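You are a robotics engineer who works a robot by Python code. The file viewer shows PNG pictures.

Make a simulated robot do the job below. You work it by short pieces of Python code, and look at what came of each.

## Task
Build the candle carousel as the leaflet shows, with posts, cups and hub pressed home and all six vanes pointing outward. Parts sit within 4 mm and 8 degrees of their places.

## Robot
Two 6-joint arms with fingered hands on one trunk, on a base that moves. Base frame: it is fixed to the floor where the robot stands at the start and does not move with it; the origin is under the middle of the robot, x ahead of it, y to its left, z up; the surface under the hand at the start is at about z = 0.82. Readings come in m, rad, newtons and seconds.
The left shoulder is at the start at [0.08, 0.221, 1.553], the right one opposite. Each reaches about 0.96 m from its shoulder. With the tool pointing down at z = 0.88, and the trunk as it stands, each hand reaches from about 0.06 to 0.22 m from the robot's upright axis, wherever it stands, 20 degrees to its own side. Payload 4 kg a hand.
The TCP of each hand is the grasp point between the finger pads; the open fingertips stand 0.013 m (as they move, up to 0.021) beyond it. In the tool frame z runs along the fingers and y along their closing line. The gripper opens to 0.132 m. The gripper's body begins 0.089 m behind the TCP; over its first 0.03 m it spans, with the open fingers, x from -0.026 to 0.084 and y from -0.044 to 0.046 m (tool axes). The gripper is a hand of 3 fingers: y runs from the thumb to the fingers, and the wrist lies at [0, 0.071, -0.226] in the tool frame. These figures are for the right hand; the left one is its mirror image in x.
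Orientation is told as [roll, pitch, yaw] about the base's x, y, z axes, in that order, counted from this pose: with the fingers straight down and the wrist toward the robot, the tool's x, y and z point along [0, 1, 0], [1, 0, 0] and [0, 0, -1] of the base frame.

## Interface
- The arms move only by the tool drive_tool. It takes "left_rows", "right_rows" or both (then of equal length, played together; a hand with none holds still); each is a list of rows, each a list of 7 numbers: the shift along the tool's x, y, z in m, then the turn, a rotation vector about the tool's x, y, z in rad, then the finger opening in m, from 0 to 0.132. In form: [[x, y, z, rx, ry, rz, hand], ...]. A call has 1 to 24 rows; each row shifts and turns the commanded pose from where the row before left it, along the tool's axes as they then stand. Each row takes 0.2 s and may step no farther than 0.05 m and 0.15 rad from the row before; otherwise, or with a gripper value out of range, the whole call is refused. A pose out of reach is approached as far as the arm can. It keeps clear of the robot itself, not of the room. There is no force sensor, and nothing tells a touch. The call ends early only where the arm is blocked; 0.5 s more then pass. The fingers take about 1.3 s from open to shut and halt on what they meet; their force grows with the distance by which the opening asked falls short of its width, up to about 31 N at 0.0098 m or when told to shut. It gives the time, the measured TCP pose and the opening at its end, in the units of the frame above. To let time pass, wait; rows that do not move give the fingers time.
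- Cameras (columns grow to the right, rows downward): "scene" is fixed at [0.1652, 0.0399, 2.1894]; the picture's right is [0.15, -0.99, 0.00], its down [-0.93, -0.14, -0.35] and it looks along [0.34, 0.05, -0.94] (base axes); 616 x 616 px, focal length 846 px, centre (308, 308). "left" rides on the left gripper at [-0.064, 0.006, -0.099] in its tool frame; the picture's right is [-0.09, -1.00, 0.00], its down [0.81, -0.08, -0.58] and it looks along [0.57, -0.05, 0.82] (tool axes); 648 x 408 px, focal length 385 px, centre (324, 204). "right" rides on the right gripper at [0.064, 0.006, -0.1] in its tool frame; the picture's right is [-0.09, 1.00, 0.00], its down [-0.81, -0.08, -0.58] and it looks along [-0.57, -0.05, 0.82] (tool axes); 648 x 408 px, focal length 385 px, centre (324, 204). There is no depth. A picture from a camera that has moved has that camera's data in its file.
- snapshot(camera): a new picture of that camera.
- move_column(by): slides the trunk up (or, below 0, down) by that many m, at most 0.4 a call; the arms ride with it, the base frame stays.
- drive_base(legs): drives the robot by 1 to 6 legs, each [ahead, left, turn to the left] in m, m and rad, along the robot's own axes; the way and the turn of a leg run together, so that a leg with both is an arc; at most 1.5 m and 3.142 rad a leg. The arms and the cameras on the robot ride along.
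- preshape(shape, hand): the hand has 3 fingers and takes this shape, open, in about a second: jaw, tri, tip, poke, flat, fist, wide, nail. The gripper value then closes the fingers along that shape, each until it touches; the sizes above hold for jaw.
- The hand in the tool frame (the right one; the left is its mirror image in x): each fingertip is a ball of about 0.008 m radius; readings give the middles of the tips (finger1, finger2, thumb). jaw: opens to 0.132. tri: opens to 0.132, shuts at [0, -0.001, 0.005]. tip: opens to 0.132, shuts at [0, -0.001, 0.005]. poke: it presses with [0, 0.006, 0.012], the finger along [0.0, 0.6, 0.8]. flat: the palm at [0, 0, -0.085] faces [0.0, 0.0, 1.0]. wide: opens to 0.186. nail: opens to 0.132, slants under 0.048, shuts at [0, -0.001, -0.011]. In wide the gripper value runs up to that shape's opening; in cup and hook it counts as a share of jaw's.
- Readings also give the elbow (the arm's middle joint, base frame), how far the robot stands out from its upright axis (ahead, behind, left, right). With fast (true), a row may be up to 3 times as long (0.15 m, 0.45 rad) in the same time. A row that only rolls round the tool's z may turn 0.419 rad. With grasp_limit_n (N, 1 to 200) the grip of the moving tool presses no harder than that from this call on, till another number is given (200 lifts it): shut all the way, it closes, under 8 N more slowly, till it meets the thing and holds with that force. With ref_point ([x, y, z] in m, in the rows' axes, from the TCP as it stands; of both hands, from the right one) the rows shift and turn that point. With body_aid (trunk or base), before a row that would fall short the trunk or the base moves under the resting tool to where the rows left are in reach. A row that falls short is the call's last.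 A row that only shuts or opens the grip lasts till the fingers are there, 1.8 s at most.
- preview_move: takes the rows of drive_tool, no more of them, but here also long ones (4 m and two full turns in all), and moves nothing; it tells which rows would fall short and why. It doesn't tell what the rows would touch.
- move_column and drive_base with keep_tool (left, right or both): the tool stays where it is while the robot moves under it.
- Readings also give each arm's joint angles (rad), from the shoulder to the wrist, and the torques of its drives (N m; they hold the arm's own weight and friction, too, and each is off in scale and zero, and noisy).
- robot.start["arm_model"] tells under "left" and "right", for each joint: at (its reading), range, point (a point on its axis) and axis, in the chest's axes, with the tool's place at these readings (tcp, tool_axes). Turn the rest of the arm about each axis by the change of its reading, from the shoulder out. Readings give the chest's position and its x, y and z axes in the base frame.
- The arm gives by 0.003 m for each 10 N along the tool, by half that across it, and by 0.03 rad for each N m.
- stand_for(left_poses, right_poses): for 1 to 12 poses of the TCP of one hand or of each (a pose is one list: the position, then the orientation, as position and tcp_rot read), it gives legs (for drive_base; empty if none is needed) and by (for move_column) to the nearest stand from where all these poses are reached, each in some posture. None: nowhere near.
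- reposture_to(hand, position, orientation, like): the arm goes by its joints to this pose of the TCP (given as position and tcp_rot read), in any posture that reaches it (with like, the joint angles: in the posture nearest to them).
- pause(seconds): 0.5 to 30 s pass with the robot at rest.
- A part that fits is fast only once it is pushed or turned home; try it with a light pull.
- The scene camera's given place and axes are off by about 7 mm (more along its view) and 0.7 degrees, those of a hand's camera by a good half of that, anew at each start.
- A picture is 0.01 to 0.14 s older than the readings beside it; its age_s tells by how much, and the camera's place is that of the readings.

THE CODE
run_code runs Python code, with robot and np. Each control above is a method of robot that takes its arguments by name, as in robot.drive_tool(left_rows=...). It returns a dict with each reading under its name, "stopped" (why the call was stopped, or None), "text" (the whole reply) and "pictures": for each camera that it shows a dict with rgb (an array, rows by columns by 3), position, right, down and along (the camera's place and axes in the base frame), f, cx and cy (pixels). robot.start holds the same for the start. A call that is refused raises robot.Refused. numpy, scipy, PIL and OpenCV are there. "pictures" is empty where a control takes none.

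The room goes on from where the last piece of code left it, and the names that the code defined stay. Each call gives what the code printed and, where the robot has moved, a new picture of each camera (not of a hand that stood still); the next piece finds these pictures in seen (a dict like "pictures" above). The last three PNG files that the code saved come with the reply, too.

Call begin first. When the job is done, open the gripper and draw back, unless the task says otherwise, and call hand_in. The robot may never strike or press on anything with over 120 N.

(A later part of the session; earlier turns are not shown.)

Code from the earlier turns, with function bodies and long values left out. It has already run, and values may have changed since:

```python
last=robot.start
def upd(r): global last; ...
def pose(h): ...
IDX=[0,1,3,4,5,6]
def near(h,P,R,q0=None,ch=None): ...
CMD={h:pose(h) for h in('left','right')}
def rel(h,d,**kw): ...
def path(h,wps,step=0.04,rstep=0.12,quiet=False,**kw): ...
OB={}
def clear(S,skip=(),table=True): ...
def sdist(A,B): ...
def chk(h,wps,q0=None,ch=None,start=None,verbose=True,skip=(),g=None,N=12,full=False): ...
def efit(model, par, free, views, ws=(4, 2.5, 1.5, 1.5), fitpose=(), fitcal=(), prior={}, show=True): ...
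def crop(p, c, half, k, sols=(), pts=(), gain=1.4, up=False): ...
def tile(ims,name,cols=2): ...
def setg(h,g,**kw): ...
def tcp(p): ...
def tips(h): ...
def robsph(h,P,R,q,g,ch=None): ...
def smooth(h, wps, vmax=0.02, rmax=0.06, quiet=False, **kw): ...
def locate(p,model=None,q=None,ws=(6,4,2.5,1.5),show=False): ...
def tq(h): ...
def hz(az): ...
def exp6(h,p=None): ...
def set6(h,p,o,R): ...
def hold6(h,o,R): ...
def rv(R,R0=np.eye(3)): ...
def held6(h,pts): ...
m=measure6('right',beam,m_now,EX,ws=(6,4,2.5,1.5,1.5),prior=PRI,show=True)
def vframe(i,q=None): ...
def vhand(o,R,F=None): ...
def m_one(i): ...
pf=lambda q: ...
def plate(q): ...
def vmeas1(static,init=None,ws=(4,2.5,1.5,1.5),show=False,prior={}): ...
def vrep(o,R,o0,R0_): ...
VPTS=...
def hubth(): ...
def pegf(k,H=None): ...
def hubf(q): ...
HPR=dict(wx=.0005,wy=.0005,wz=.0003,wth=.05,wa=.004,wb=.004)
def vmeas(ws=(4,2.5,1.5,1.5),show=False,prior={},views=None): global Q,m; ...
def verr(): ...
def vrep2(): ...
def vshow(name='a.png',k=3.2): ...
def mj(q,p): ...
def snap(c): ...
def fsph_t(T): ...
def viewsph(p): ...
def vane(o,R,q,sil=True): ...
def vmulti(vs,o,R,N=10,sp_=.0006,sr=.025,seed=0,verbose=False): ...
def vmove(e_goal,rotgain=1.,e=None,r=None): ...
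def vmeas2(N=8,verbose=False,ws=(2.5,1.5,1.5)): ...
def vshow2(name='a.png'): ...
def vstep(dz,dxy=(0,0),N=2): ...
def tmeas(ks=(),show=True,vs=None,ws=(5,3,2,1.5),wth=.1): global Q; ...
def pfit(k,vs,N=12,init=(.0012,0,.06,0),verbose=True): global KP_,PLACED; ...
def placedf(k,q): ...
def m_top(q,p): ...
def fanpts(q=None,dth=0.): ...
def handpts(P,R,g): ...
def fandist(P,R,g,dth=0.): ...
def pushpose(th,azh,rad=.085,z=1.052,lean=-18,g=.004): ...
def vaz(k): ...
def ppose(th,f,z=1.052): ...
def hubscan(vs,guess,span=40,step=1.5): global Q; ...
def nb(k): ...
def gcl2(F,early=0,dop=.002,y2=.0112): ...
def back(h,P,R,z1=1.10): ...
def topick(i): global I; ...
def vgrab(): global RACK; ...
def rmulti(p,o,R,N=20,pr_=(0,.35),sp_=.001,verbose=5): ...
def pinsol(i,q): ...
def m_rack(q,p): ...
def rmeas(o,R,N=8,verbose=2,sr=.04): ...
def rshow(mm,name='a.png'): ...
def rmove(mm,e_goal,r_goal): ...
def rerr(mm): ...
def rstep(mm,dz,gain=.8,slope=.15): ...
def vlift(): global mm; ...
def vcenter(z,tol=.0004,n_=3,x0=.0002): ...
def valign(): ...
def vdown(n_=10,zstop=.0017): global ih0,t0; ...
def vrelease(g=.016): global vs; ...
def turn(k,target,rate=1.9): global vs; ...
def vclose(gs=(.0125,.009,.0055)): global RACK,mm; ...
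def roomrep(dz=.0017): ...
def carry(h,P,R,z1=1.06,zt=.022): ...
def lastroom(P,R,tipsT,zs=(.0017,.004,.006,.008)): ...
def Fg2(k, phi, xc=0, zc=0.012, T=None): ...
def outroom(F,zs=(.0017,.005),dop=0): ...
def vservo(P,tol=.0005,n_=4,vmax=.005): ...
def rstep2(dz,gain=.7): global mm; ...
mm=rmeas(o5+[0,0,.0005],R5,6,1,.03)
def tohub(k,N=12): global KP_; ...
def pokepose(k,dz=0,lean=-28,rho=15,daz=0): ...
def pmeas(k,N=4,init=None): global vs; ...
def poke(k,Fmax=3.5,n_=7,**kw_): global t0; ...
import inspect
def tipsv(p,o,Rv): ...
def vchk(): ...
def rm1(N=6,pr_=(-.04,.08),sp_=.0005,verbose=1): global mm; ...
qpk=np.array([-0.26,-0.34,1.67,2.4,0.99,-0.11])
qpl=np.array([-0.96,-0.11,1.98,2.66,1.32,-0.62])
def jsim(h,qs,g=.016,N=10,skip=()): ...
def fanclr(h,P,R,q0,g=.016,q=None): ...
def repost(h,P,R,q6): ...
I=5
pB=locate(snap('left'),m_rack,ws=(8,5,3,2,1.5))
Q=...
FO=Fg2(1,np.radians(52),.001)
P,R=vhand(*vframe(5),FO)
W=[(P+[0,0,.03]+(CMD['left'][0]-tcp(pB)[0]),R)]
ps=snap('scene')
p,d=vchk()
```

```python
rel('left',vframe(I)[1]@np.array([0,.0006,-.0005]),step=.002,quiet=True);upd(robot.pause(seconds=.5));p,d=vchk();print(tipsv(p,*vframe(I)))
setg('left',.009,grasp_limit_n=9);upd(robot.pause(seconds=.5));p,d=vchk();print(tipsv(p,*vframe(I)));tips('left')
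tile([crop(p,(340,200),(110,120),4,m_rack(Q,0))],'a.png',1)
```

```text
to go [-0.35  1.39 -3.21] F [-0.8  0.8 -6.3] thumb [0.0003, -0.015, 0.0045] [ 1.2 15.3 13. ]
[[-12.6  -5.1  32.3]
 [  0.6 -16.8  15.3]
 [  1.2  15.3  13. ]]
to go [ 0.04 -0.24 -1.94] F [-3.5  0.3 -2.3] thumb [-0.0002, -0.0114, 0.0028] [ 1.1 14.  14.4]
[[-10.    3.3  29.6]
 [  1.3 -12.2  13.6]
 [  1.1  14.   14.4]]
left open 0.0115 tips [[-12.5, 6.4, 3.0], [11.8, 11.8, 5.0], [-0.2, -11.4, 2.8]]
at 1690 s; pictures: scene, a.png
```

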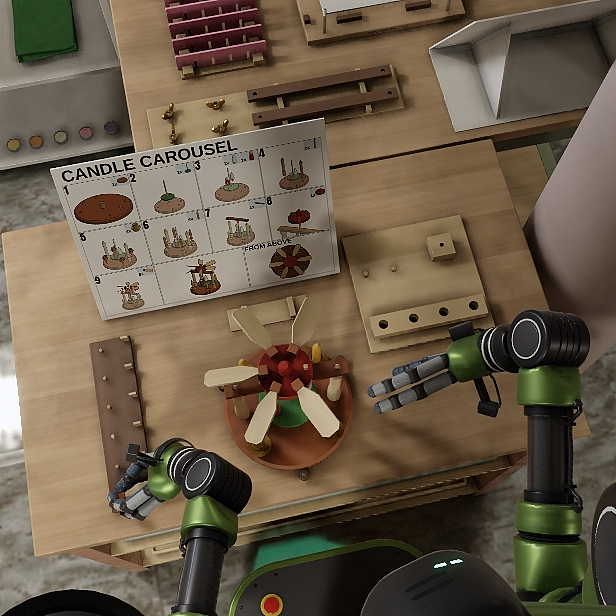

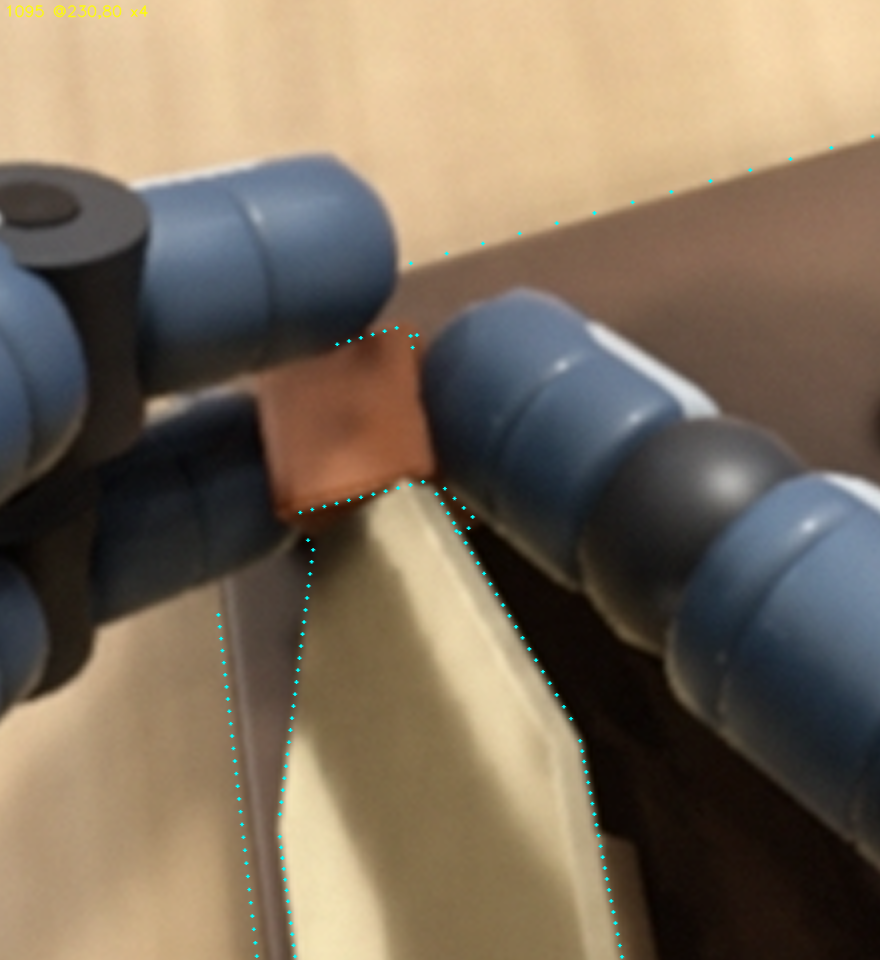

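```python
setg('left',.0055,grasp_limit_n=9);upd(robot.pause(seconds=.5));tips('left');p,d=vchk();print(tipsv(p,*vframe(I)))
RACK=[];ov_,Rv0=vframe(I)
o,R_=rmulti(p,*vframe(I),N=6,pr_=(-.02,.04),sp_=.0005,verbose=2);set6('left',p,o,R_);ims=[]
for dz in(.003,.003,.003):
    rel('left',[0,0,dz],step=.003,quiet=True);p=rm1();print('   tips',tipsv(p,*mm[:2]).tolist());ims.append(crop(p,(340,220),(75,150),3.2,m_rack(Q,0)+vane(mm[0],mm[1],Q)))
    if rerr(mm)[1][1]>.2: break
tile(ims,'a.png',3)
```

```text
left open 0.0105 tips [[-11.8, 6.5, 2.1], [11.8, 11.8, 5.0], [-0.2, -11.4, 2.8]]
to go [-0.14 -0.26 -2.24] F [-3.5 -0.2 -2.1] thumb [-0.0002, -0.0114, 0.0028] [ 1.3 14.  14.7]
[[ -8.7   3.   30. ]
 [  1.5 -12.2  13.9]
 [  1.3  14.   14.7]]
0.595 [-0.2  0.2  0.1] [-13.  -6. -10.] tip z 0.8272
0.594 [-0.2  0.2  0.1] [-13.  -6. -10.] tip z 0.8272
0.57 [-1.  -1.6  1. ] [ 13.   0. -12.] tip z 0.8272
   tips [[-8.7, 2.7, 30.0], [1.7, -12.7, 14.2], [1.3, 13.5, 14.6]]
0.58 [-2.  -0.9  1.2] [ 11. -15.  11.] tip z 0.8287
   tips [[-8.1, 2.9, 30.6], [1.6, -12.6, 14.5], [1.8, 13.6, 15.0]]
0.549 [-0.8 -1.5  7.5] [  5. -31.  18.] tip z 0.8363
   tips [[-9.1, 0.7, 31.7], [1.6, -12.9, 14.2], [1.6, 14.8, 13.7]]
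at 1693 s; pictures: scene, left, a.png
```

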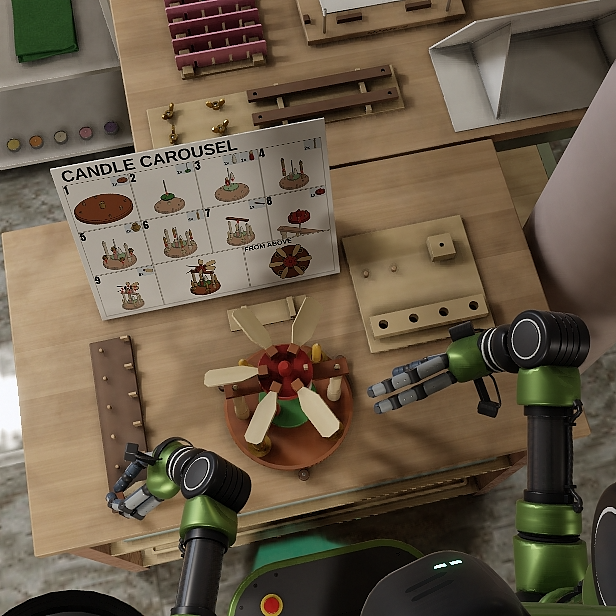

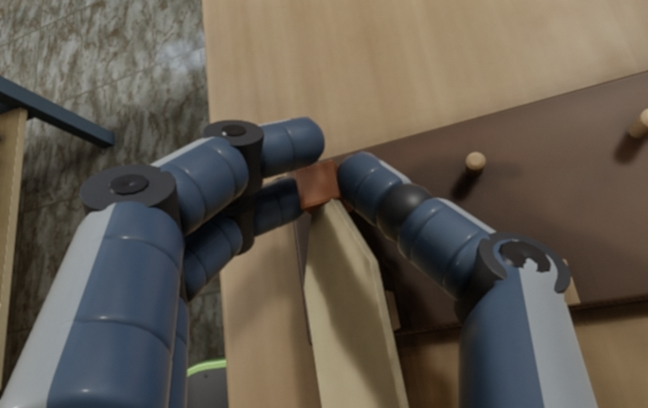

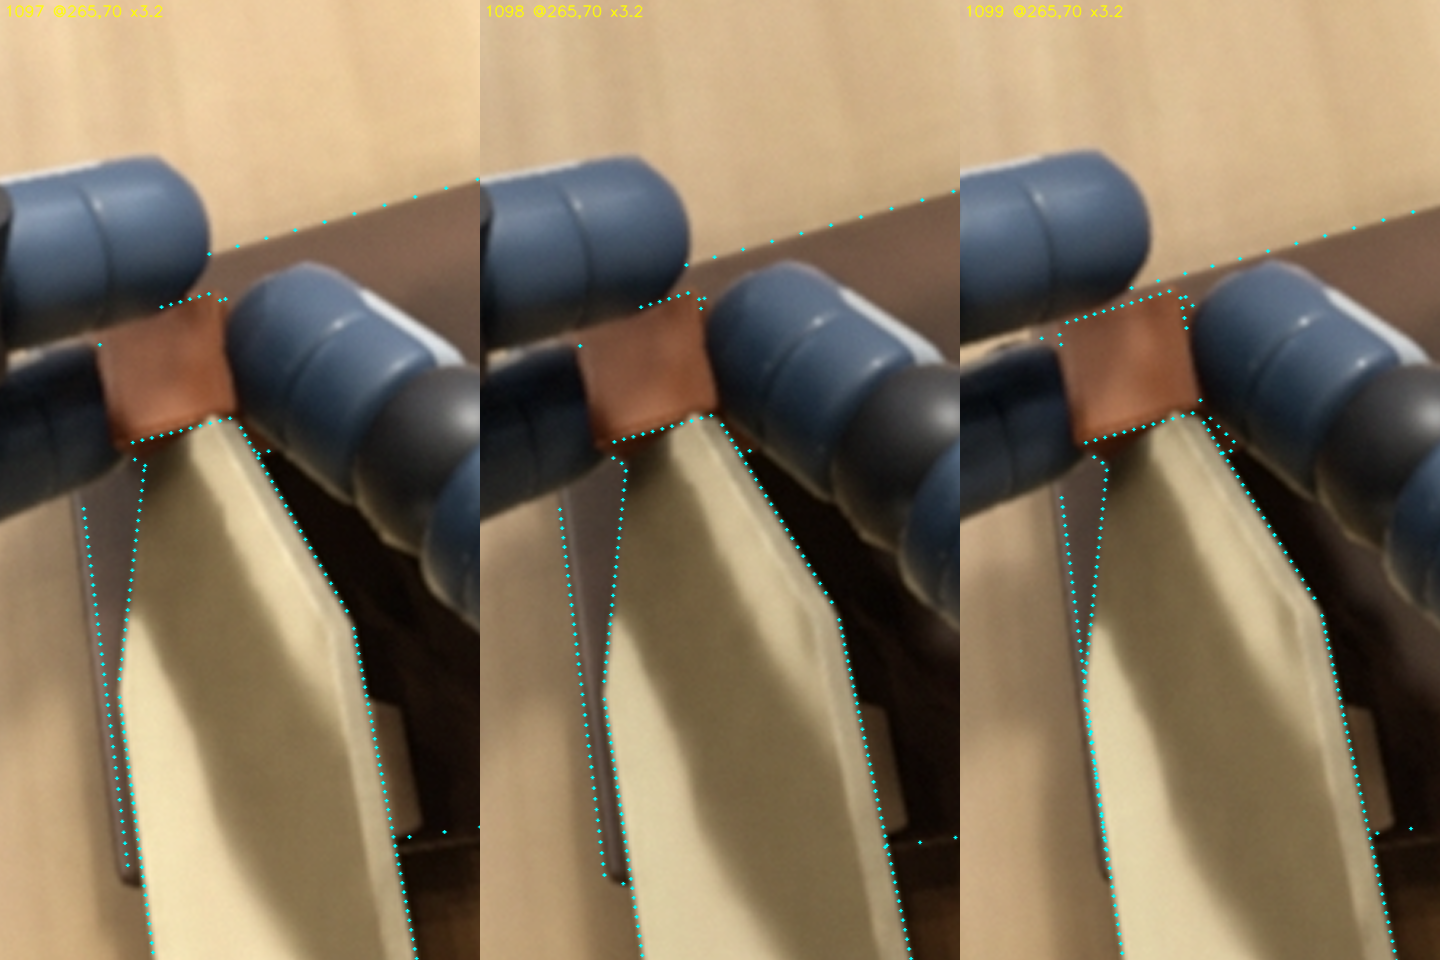

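```python
ims=[]
for dz in(.003,.002,.003):
    rel('left',[0,0,dz],step=.003,quiet=True);upd(robot.pause(seconds=.5));p=rm1(6,pr_=(-.04,.1));print('   tips',tipsv(p,*mm[:2]).tolist());ims.append(crop(p,(340,240),(75,165),3,m_rack(Q,0)+vane(mm[0],mm[1],Q)))
    if rerr(mm)[1][1]>.2: break
tile(ims,'a.png',3);tips('left')
```

```text
0.586 [-2.7 -1.3  8.4] [-11.   2.   9.] tip z 0.8348
   tips [[-10.7, -1.5, 30.2], [1.5, -14.4, 14.0], [1.5, 14.0, 13.7]]
0.581 [-3.2 -1.8 10.3] [-17.  26.   1.] tip z 0.8348
   tips [[-11.2, -1.7, 29.8], [1.5, -14.4, 13.8], [1.4, 14.0, 13.7]]
0.577 [-2.1 -2.  16.3] [-14.  28.   2.] tip z 0.8407
   tips [[-11.3, -1.6, 29.6], [1.4, -14.4, 13.6], [1.3, 14.0, 13.4]]
left open 0.01 tips [[-11.8, 10.8, 3.7], [12.1, 13.6, 4.8], [0.0, -12.1, 3.3]]
at 1696 s; pictures: scene, left, a.png
```

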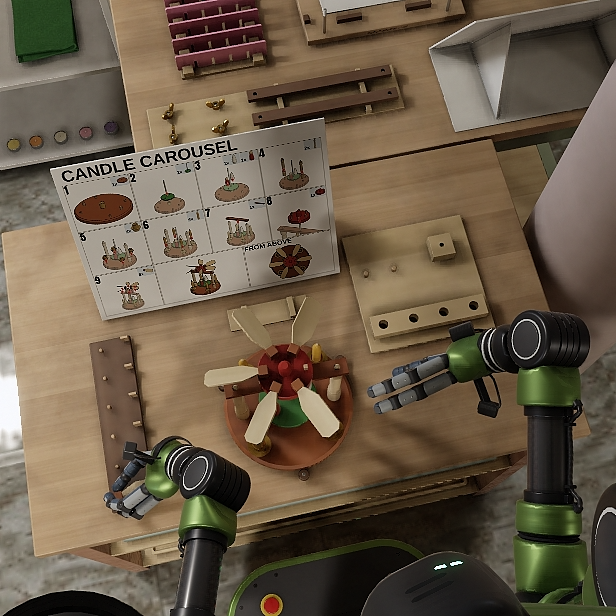

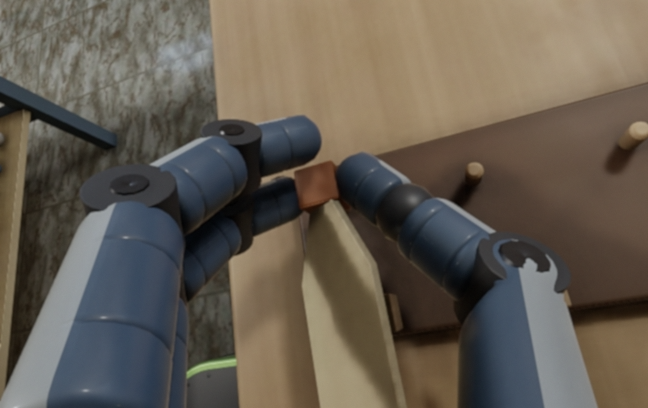

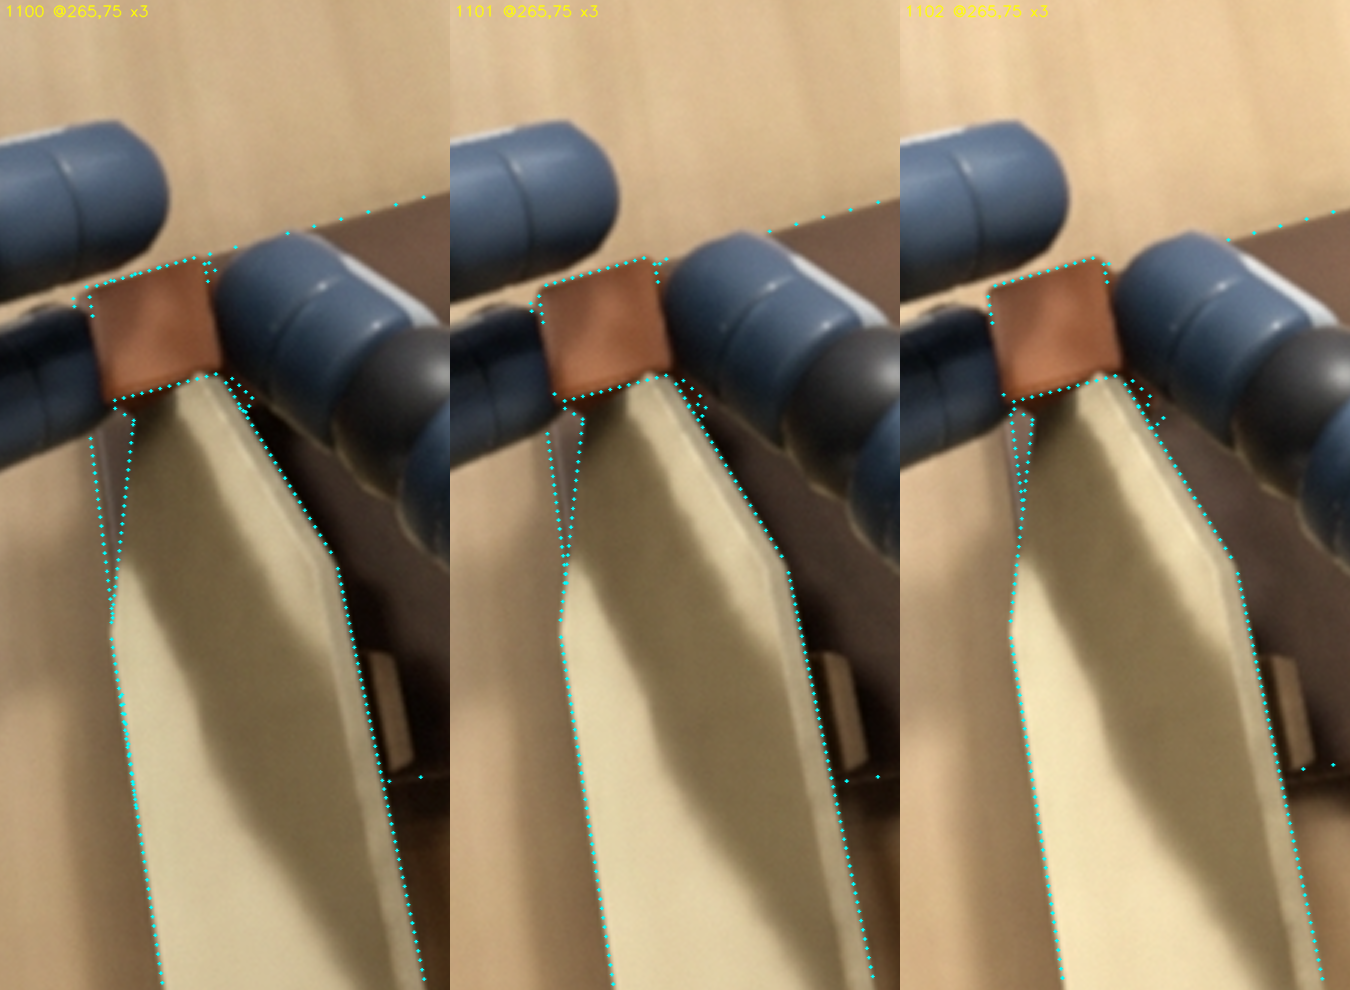

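```python
KP_=1;OB.pop('vane5',None);held6('left',VPTS);og,Rg=pegf(1,hubf(Q));print(vaz(1))
Ph,Rh=hold6('left',og+[0,0,.036],Rg);Pf,Rf=hold6('left',og+[0,0,.0017],Rg)
qf=near('left',Pf,Rf,qpl)[0];print(np.round(qf,2),np.round(near('left',Ph,Rh,qpl)[0],2))
SL=np.vstack([robsph('left',Pf+[0,0,z],Rf,near('left',Pf+[0,0,z],Rf,qpl)[0],.012,None) for z in(0,.02,.04,.06,.08)])
Pr,Rr=CMD['right'];qr=np.array(last['right_joint angles'])[IDX]
for dx,dy,dz in[(0,0,0),(0,-.02,0),(0,-.03,0),(0,-.04,0),(0,-.03,-.02),(0,-.02,-.02),(-.02,-.02,0),(-.03,-.02,0),(-.03,-.01,-.01),(-.05,0,0),(-.05,-.02,0)]:
    P_=Pr+[dx,dy,dz];q_,mg=near('right',P_,Rr,qr);S=robsph('right',P_,Rr,q_,.132,None);d=clear(S,());k=min(d,key=d.get)
    print((dx,dy,dz),np.round(q_,2),round(mg,2),'to left %.0f'%(sdist(S,SL)*1e3),k,round(d[k]*1e3))
roomrep()
```

```text
-74.3279757060404
[-0.9   0.27  1.52  2.39  1.68 -0.01] [-0.9   0.28  1.6   2.38  1.75 -0.08]
(0, 0, 0) [ 0.24 -0.25  2.06  0.52 -1.66 -2.01] 0.35 to left 13 fan 47
(0, -0.02, 0) [ 0.31 -0.25  2.07  0.53 -1.69 -2.07] 0.32 to left 15 fan 64
(0, -0.03, 0) [ 0.35 -0.25  2.07  0.54 -1.71 -2.09] 0.3 to left 15 fan 68
(0, -0.04, 0) [ 0.38 -0.25  2.07  0.54 -1.73 -2.12] 0.28 to left 17 fan 74
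(0, -0.03, -0.02) [ 0.35 -0.26  2.02  0.53 -1.66 -2.13] 0.35 to left 34 fan 52
(0, -0.02, -0.02) [ 0.31 -0.26  2.01  0.53 -1.64 -2.1 ] 0.37 to left 32 fan 46
(-0.02, -0.02, 0) [ 0.31 -0.31  2.11  0.53 -1.68 -2.07] 0.33 to left 14 fan 62
(-0.03, -0.02, 0) [ 0.31 -0.33  2.13  0.53 -1.67 -2.07] 0.33 to left 15 fan 62
(-0.03, -0.01, -0.01) [ 0.27 -0.34  2.11  0.52 -1.63 -2.05] 0.38 to left 23 fan 55
(-0.05, 0, 0) [ 0.22 -0.39  2.17  0.51 -1.62 -2.  ] 0.39 to left 11 fan 46
(-0.05, -0.02, 0) [ 0.3  -0.39  2.17  0.53 -1.66 -2.07] 0.35 to left 19 fan 63
room mm: f1 12.7 f2 5.6 thumb 4.9 body 85.9
at 1696 s; pictures: none, as the robot has not moved
```

```python
rel('right',[0,-.02,-.015],step=.008)
p=rm1(6,pr_=(-.04,.08),verbose=2);print(tipsv(p,*mm[:2]).tolist())
pr=locate(snap('right'),m_top,ws=(8,5,3,2,1.5));print(pr['dp'])
og,Rg=pegf(1,hubf(Q))
tile([crop(pr,(330,170),(200,150),2.5,m_top(Q,pr)+vane(og+[0,0,.016],Rg,Q))],'a.png',1)
```

```text
right t 1698.3 P [ 0.4902 -0.0441  1.0447] err mm [ 0.7  2.2 -1.1] mrad [ 1. -2. -3.] open 0.1322 q [ 0.31 -0.27  2.04  0.53 -1.65 -2.09] cz 1.5404
0.576 [-1.9 -1.9 16.6] [-13.  27.   2.] tip z 0.8411
0.576 [-2.  -1.9 16.7] [-14.  33.   0.] tip z 0.8407
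[[-11.3, -1.6, 29.5], [1.4, -14.4, 13.5], [1.3, 14.0, 13.3]]
[-0.     -0.0013  0.      0.0019 -0.0017  0.0005]
at 1698 s; pictures: scene, right, a.png
```

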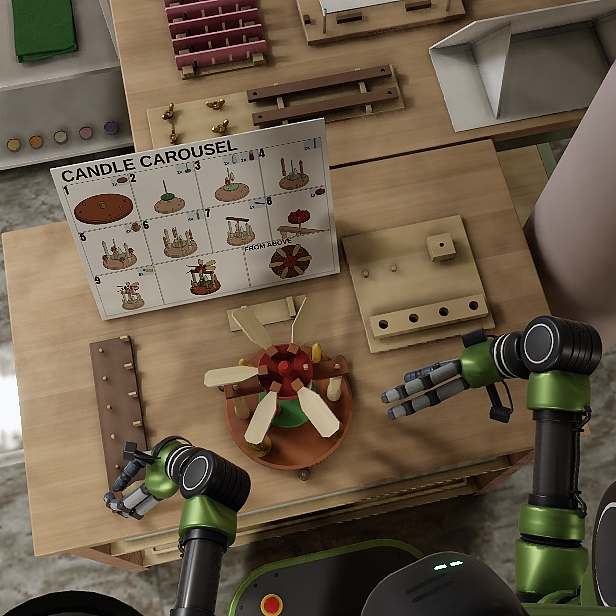

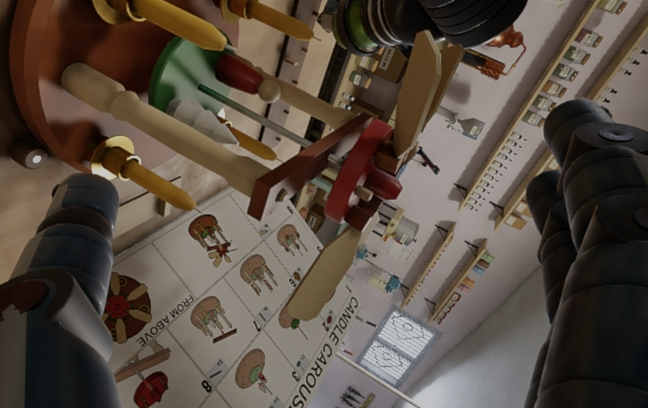

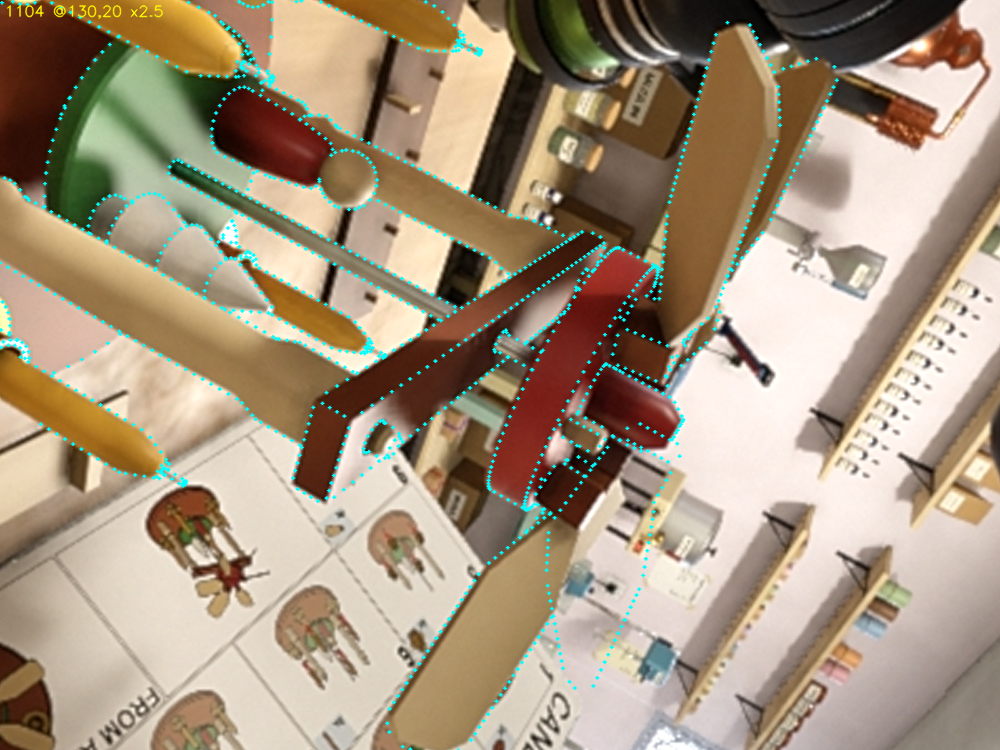

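```python
held6('left',VPTS);P0,R0_=CMD['left'];Ph,Rh=hold6('left',og+[0,0,.045],Rg)
Pa=P0+[0,0,.025]+hz(111)*.012;Pb=np.array([Pa[0],Pa[1],1.125])+hz(21)*.01
W=[(Pa,R0_),(Pb,R0_),(Ph+[0,0,1.125-Ph[2]],Rh),(Ph,Rh)]
r=chk('left',W,full=True);print(r)
print([fanclr('left',Pa+(Pb-Pa)*t,R0_,qpk)[0] for t in np.linspace(0,1,11)])
assert r[0]>.1 and r[2]<.3
```

```text
wp [0.3044 0.3726 0.8852] q [-0.25 -0.34  1.65  2.37  0.98 -0.1 ] margin 0.5 min 0.5 jump 0.01 clear (0.006, 'fan')
wp [0.3138 0.3761 1.125 ] q [-0.24 -0.32  2.34  2.52  1.54 -0.59] margin 0.22 min 0.22 jump 0.07 clear (0.014, 'fan')
wp [0.5065 0.0962 1.125 ] q [-0.9   0.31  1.67  2.37  1.81 -0.15] margin 0.19 min 0.18 jump 0.1 clear (0.04, 'knob')
wp [0.5065 0.0962 1.0997] q [-0.9   0.29  1.62  2.38  1.76 -0.1 ] margin 0.24 min 0.18 jump 0.1 clear (0.019, 'fan')
(0.18378629425766912, (0.006, 'fan'), np.float64(0.09586835413019956))
[19, 26, 37, 52, 61, 69, 80, 95, 109, 125, 141]
at 1698 s; pictures: none, as the robot has not moved
```

```python
path('left',W[:1],step=.006,quiet=True);path('left',W[1:3],step=.025,rstep=.06);path('left',W[3:],step=.008)
vmeas2(10,True);roomrep();vshow2()
```

```text
left t 1705.1 P [0.5073 0.0963 1.1253] err mm [0.8 0.1 0.3] mrad [4. 6. 1.] open 0.01 q [-0.9   0.3   1.68  2.37  1.83 -0.15] cz 1.5401
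left t 1706.3 P [0.5077 0.0965 1.1007] err mm [1.2 0.3 1. ] mrad [4. 6. 1.] open 0.01 q [-0.9   0.28  1.64  2.38  1.78 -0.1 ] cz 1.5401
[0.502 0.503] [ 0.5   0.77 48.43] [21. 42.  3.]
[0.501 0.504] [ 0.5   0.77 48.42] [21. 41.  3.]
[0.501 0.503] [ 0.5   0.77 48.42] [21. 41.  3.]
[0.502 0.503] [ 0.5   0.76 48.42] [21. 41.  3.]
[0.502 0.502] [ 0.5   0.77 48.42] [21. 42.  2.]
[0.491 0.379] [ 0.03  0.68 48.26] [ 8. 71. -7.]
[0.453 0.374] [ 1.25  0.74 48.08] [32. -7. 15.]
[0.453 0.372] [ 1.29  0.72 48.02] [33. -9. 17.]
[0.166 0.523] [ 0.04  0.77 48.23] [  8.  47. -61.]
[0.274 0.313] [ 1.11  1.15 47.61] [ 77. -11. -10.]
vane-peg mm [ 1.25  0.38 49.83] rot mrad [ 15.  60. -11.] | hub [ 0.9  2.4 -0.4] th -134.0 | in hand [12.4 -4.1 12.5]
room mm: f1 10.6 f2 4.9 thumb 4.9 body 85.1
at 1706 s; pictures: scene, left, a.png
```

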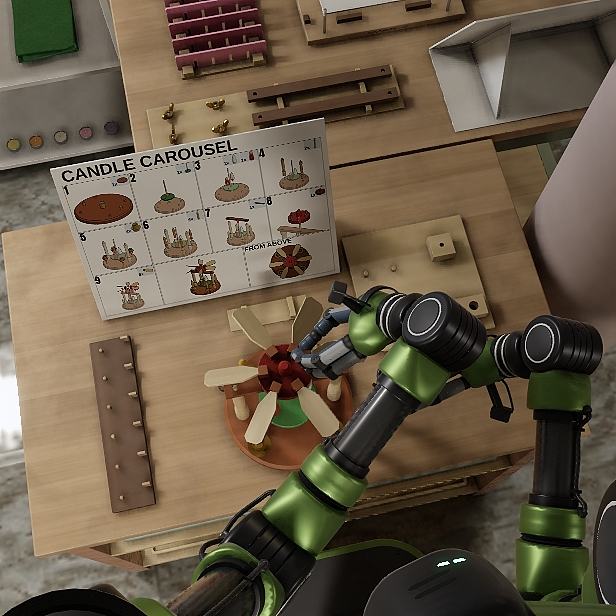

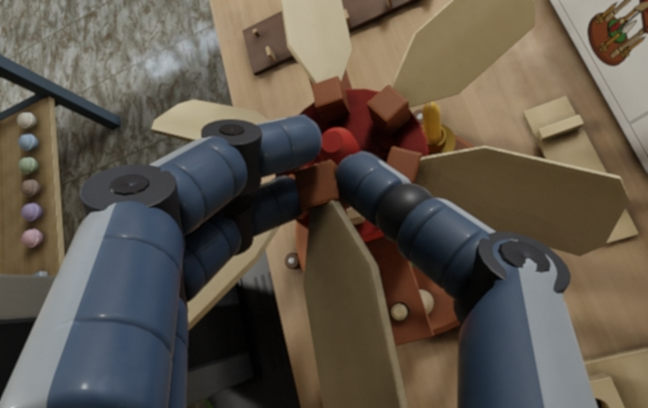

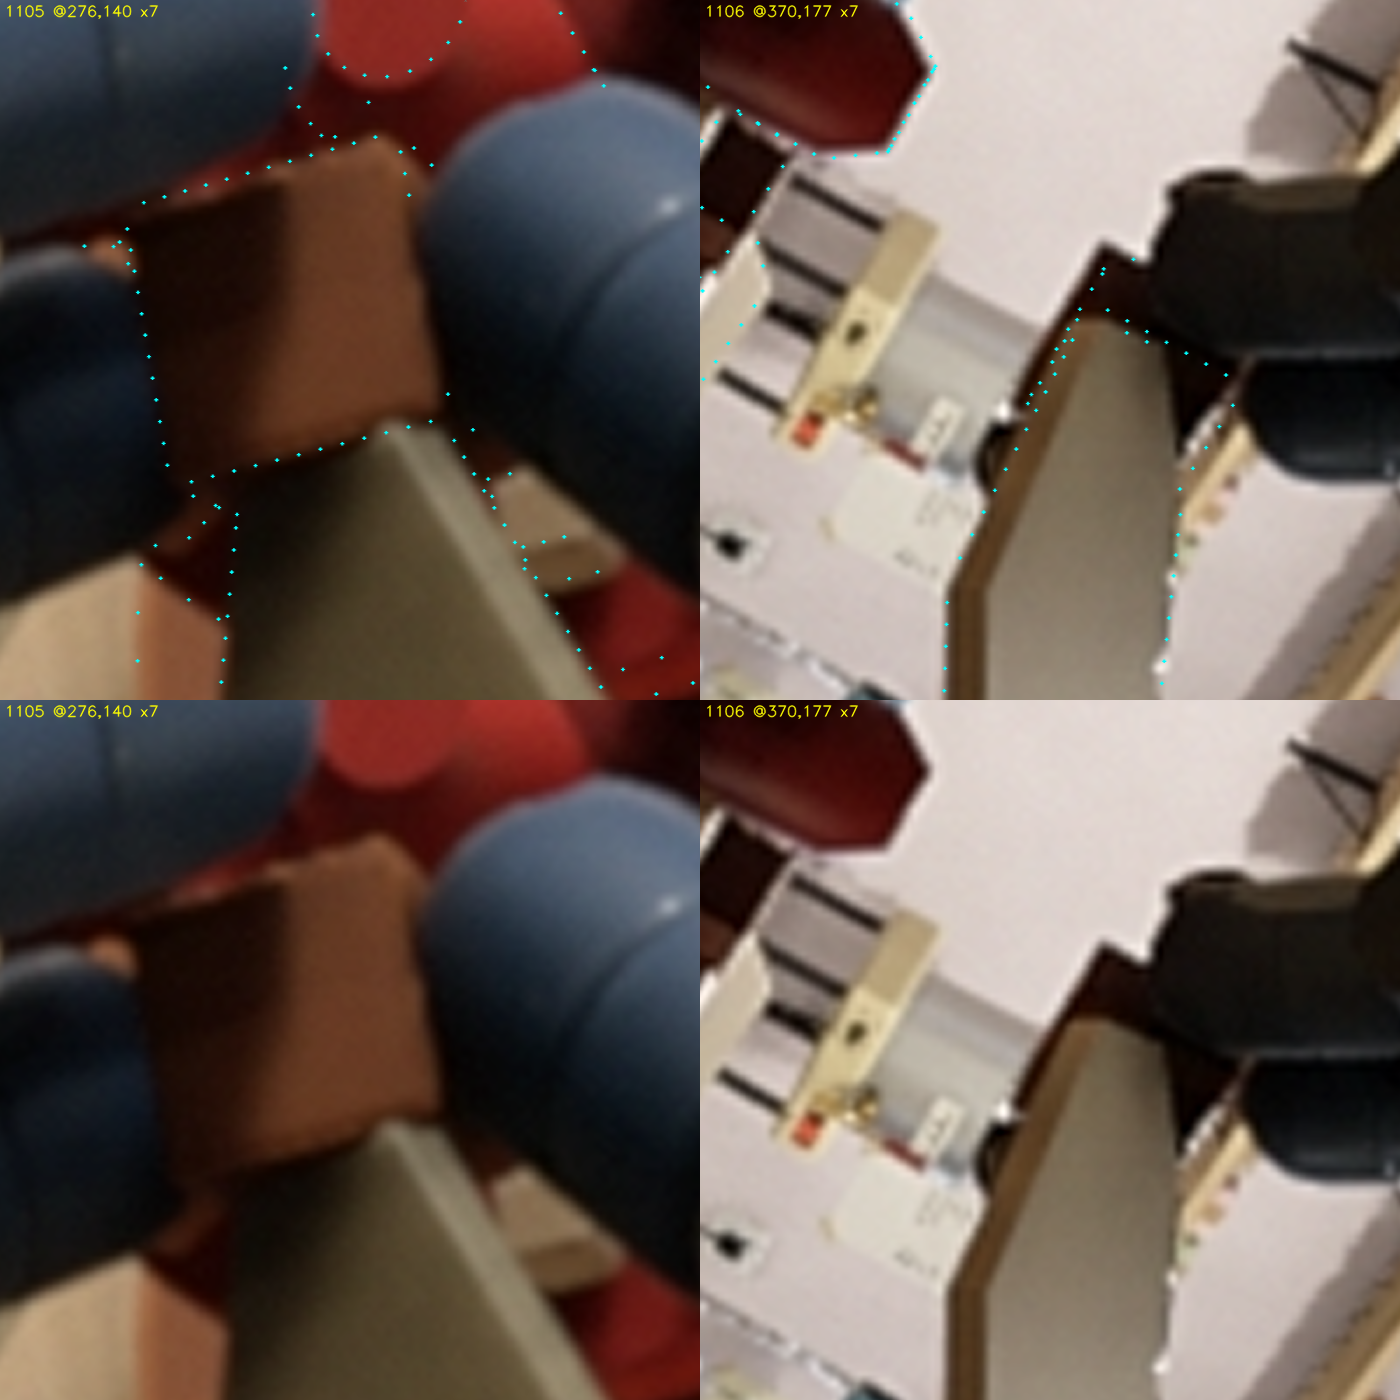

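```python
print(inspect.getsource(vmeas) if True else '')
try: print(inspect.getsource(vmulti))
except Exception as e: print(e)
print([p['dp'] for p in m[2]],{k:round(Q[k],4) for k in HPR},HPR)
tile([crop(m[2][0],(380,170),(170,170),3,m_top(Q,m[2][0])+vane(m[0],m[1],Q),gain=1.6),crop(m[2][1],(385,190),(110,110),4.6,m_top(Q,m[2][1])+vane(m[0],m[1],Q))],'a.png',2)
```

```text
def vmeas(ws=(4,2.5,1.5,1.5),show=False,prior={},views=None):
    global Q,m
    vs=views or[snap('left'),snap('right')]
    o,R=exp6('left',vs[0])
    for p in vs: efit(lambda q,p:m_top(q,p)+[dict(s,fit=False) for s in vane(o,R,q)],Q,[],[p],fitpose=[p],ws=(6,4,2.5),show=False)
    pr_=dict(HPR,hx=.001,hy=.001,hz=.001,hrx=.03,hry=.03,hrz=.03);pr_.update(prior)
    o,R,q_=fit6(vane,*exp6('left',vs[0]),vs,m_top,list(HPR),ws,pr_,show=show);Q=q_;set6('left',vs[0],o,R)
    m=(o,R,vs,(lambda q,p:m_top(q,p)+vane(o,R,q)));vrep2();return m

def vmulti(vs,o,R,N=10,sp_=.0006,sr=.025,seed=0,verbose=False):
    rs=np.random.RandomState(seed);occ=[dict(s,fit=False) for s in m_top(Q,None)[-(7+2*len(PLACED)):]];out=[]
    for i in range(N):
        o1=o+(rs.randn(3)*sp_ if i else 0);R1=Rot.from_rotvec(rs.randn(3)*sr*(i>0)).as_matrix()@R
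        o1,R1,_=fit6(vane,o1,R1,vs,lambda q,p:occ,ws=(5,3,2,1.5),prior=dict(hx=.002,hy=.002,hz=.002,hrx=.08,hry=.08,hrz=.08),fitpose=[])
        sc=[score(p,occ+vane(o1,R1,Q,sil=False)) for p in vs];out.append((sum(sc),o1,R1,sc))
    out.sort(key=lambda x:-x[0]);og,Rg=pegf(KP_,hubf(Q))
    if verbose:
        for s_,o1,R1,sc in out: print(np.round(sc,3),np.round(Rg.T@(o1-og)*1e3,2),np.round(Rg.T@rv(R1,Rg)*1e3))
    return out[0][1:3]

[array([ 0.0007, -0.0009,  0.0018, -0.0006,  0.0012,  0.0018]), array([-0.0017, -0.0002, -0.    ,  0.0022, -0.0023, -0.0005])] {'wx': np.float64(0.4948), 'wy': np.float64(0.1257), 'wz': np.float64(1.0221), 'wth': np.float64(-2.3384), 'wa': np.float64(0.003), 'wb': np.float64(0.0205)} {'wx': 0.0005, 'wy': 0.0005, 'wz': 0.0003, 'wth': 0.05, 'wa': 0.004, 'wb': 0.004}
at 1706 s; pictures: none, as the robot has not moved
```

```python
tile([crop(m[2][0],(380,170),(170,170),3,m_top(Q,m[2][0])+vane(m[0],m[1],Q),gain=1.6),crop(m[2][1],(385,190),(110,110),4.6,m_top(Q,m[2][1])+vane(m[0],m[1],Q))],'b.png',2)
import os;print(os.getcwd(),os.listdir('.'))
```

```text
/workdir/runs/start0 ['l1.png', 'leaf2.png', 'now.json', '.link', 'bv.png', '.new', 'a.png', 'leaf1.png', 'leaf_all.png', '.mark', 'c.png', '.shown', 'd.png', 'scene0.png', 'leaf0.png', 'printed.txt', 'pics', 'b.png', 'br.png']
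at 1706 s; pictures: none, as the robot has not moved
```

View /workdir/runs/start0/b.png

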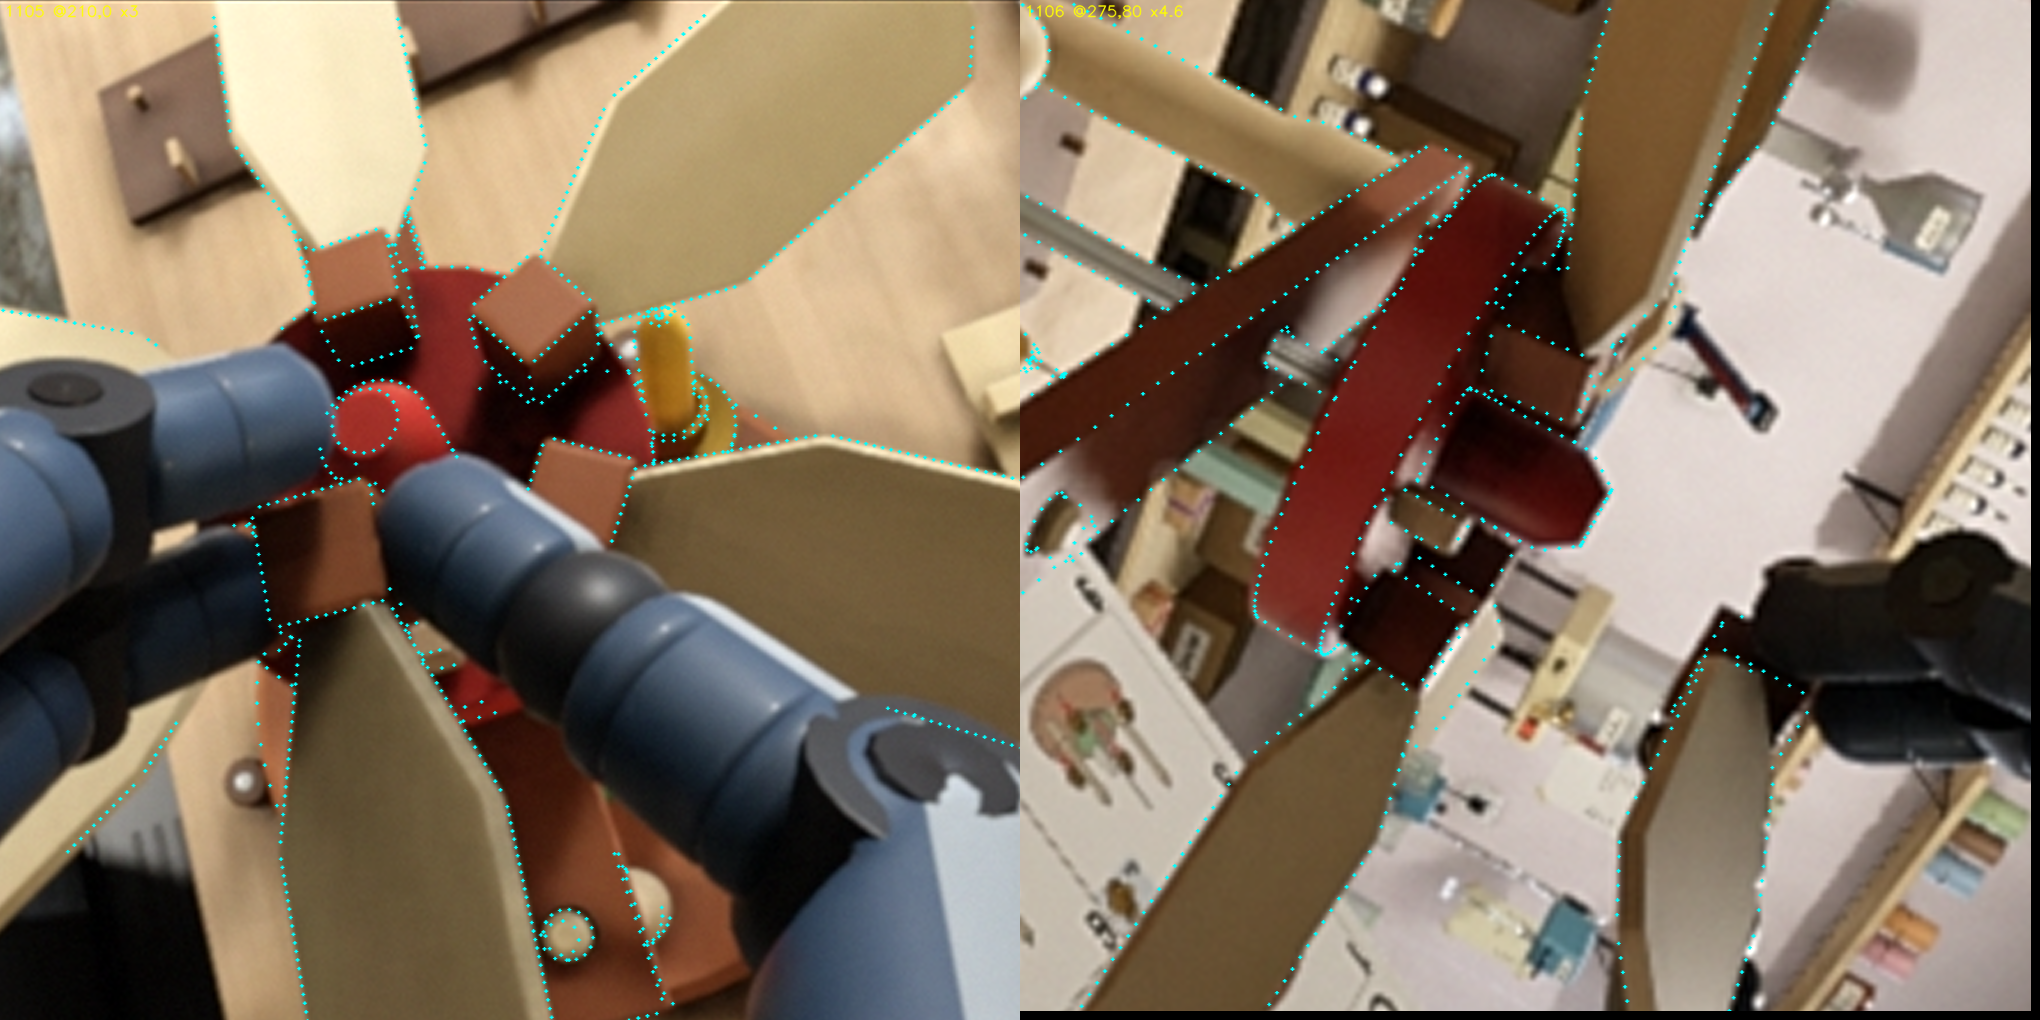

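```python
def vmeas3(N=4,views=None,verbose=False,hub=True):
    global Q,m
    vs=views or[snap('left'),snap('right')];o,R=exp6('left',vs[0])
    fn=lambda q,p:m_top(q,p)+[dict(s,fit=False) for s in vane(o,R,q)]
    for p in vs: efit(fn,Q,[],[p],fitpose=[p],ws=(7,4,2.5,1.5),show=False)
    if hub: Q=efit(fn,Q,['wx','wy','wz','wth'],vs,fitpose=vs,ws=(3,2,1.5),prior=dict(wx=.0005,wy=.0005,wz=.0003,wth=.05),show=False)
    o,R=vmulti(vs,*exp6('left',vs[0]),N=N,verbose=verbose);set6('left',vs[0],o,R)
    m=(o,R,vs,(lambda q,p:m_top(q,p)+vane(o,R,q)));vrep2();return m
Q['wa'],Q['wb']=0.,.014
vmeas3(10,m[2],True)
e,r=verr();vmove([0,0,.022],1.,e,r-[0,.015,0]);vmeas3(8,verbose=True);roomrep();vshow2()
```

```text
[0.484 0.463] [ 0.84  0.13 49.92] [  3.  63. -14.]
[0.483 0.462] [ 0.82  0.13 49.94] [  3.  63. -14.]
[0.484 0.458] [ 0.81  0.14 49.94] [  3.  63. -14.]
[0.483 0.459] [ 0.82  0.14 49.93] [  3.  63. -14.]
[0.483 0.458] [ 0.82  0.14 49.94] [  3.  63. -14.]
[0.473 0.382] [ 1.47 -0.01 49.26] [18.  7.  2.]
[0.469 0.38 ] [ 1.51 -0.07 49.04] [16.  4.  3.]
[0.471 0.299] [ 0.4   0.17 50.31] [ -6.  92. -22.]
[0.326 0.332] [ 0.73  0.66 49.26] [ 76.  33. -30.]
[0.332 0.284] [ 1.23  0.69 49.66] [ 84.  11. -20.]
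vane-peg mm [ 0.84  0.13 49.92] rot mrad [  3.  63. -14.] | hub [ 0.9  2.8 -0.2] th -134.0 | in hand [12.7 -4.1 13. ]
[0.48  0.436] [-0.69 -0.14 20.17] [ 44.  15. -40.]
[0.48  0.429] [-0.77 -0.11 20.26] [ 45.  16. -40.]
[0.482 0.422] [-0.74  0.46 21.96] [ 49.  38. -48.]
[0.478 0.427] [-0.68  0.45 21.98] [ 49.  37. -47.]
[0.38 0.52] [-0.82 -0.13 20.03] [ 61.   8. -29.]
[0.479 0.419] [-0.74 -0.   20.51] [ 45.  19. -42.]
[0.253 0.378] [-0.46 -0.15 20.5 ] [ 13.  -1. -29.]
[0.084 0.318] [-1.15  3.75 20.04] [133.  12.  20.]
vane-peg mm [-0.69 -0.14 20.17] rot mrad [ 44.  15. -40.] | hub [ 1.   2.9 -0.1] th -134.2 | in hand [13.1 -4.1 13.9]
room mm: f1 12.2 f2 7.0 thumb 4.2 body 83.6
at 1708 s; pictures: scene, left, a.png
```

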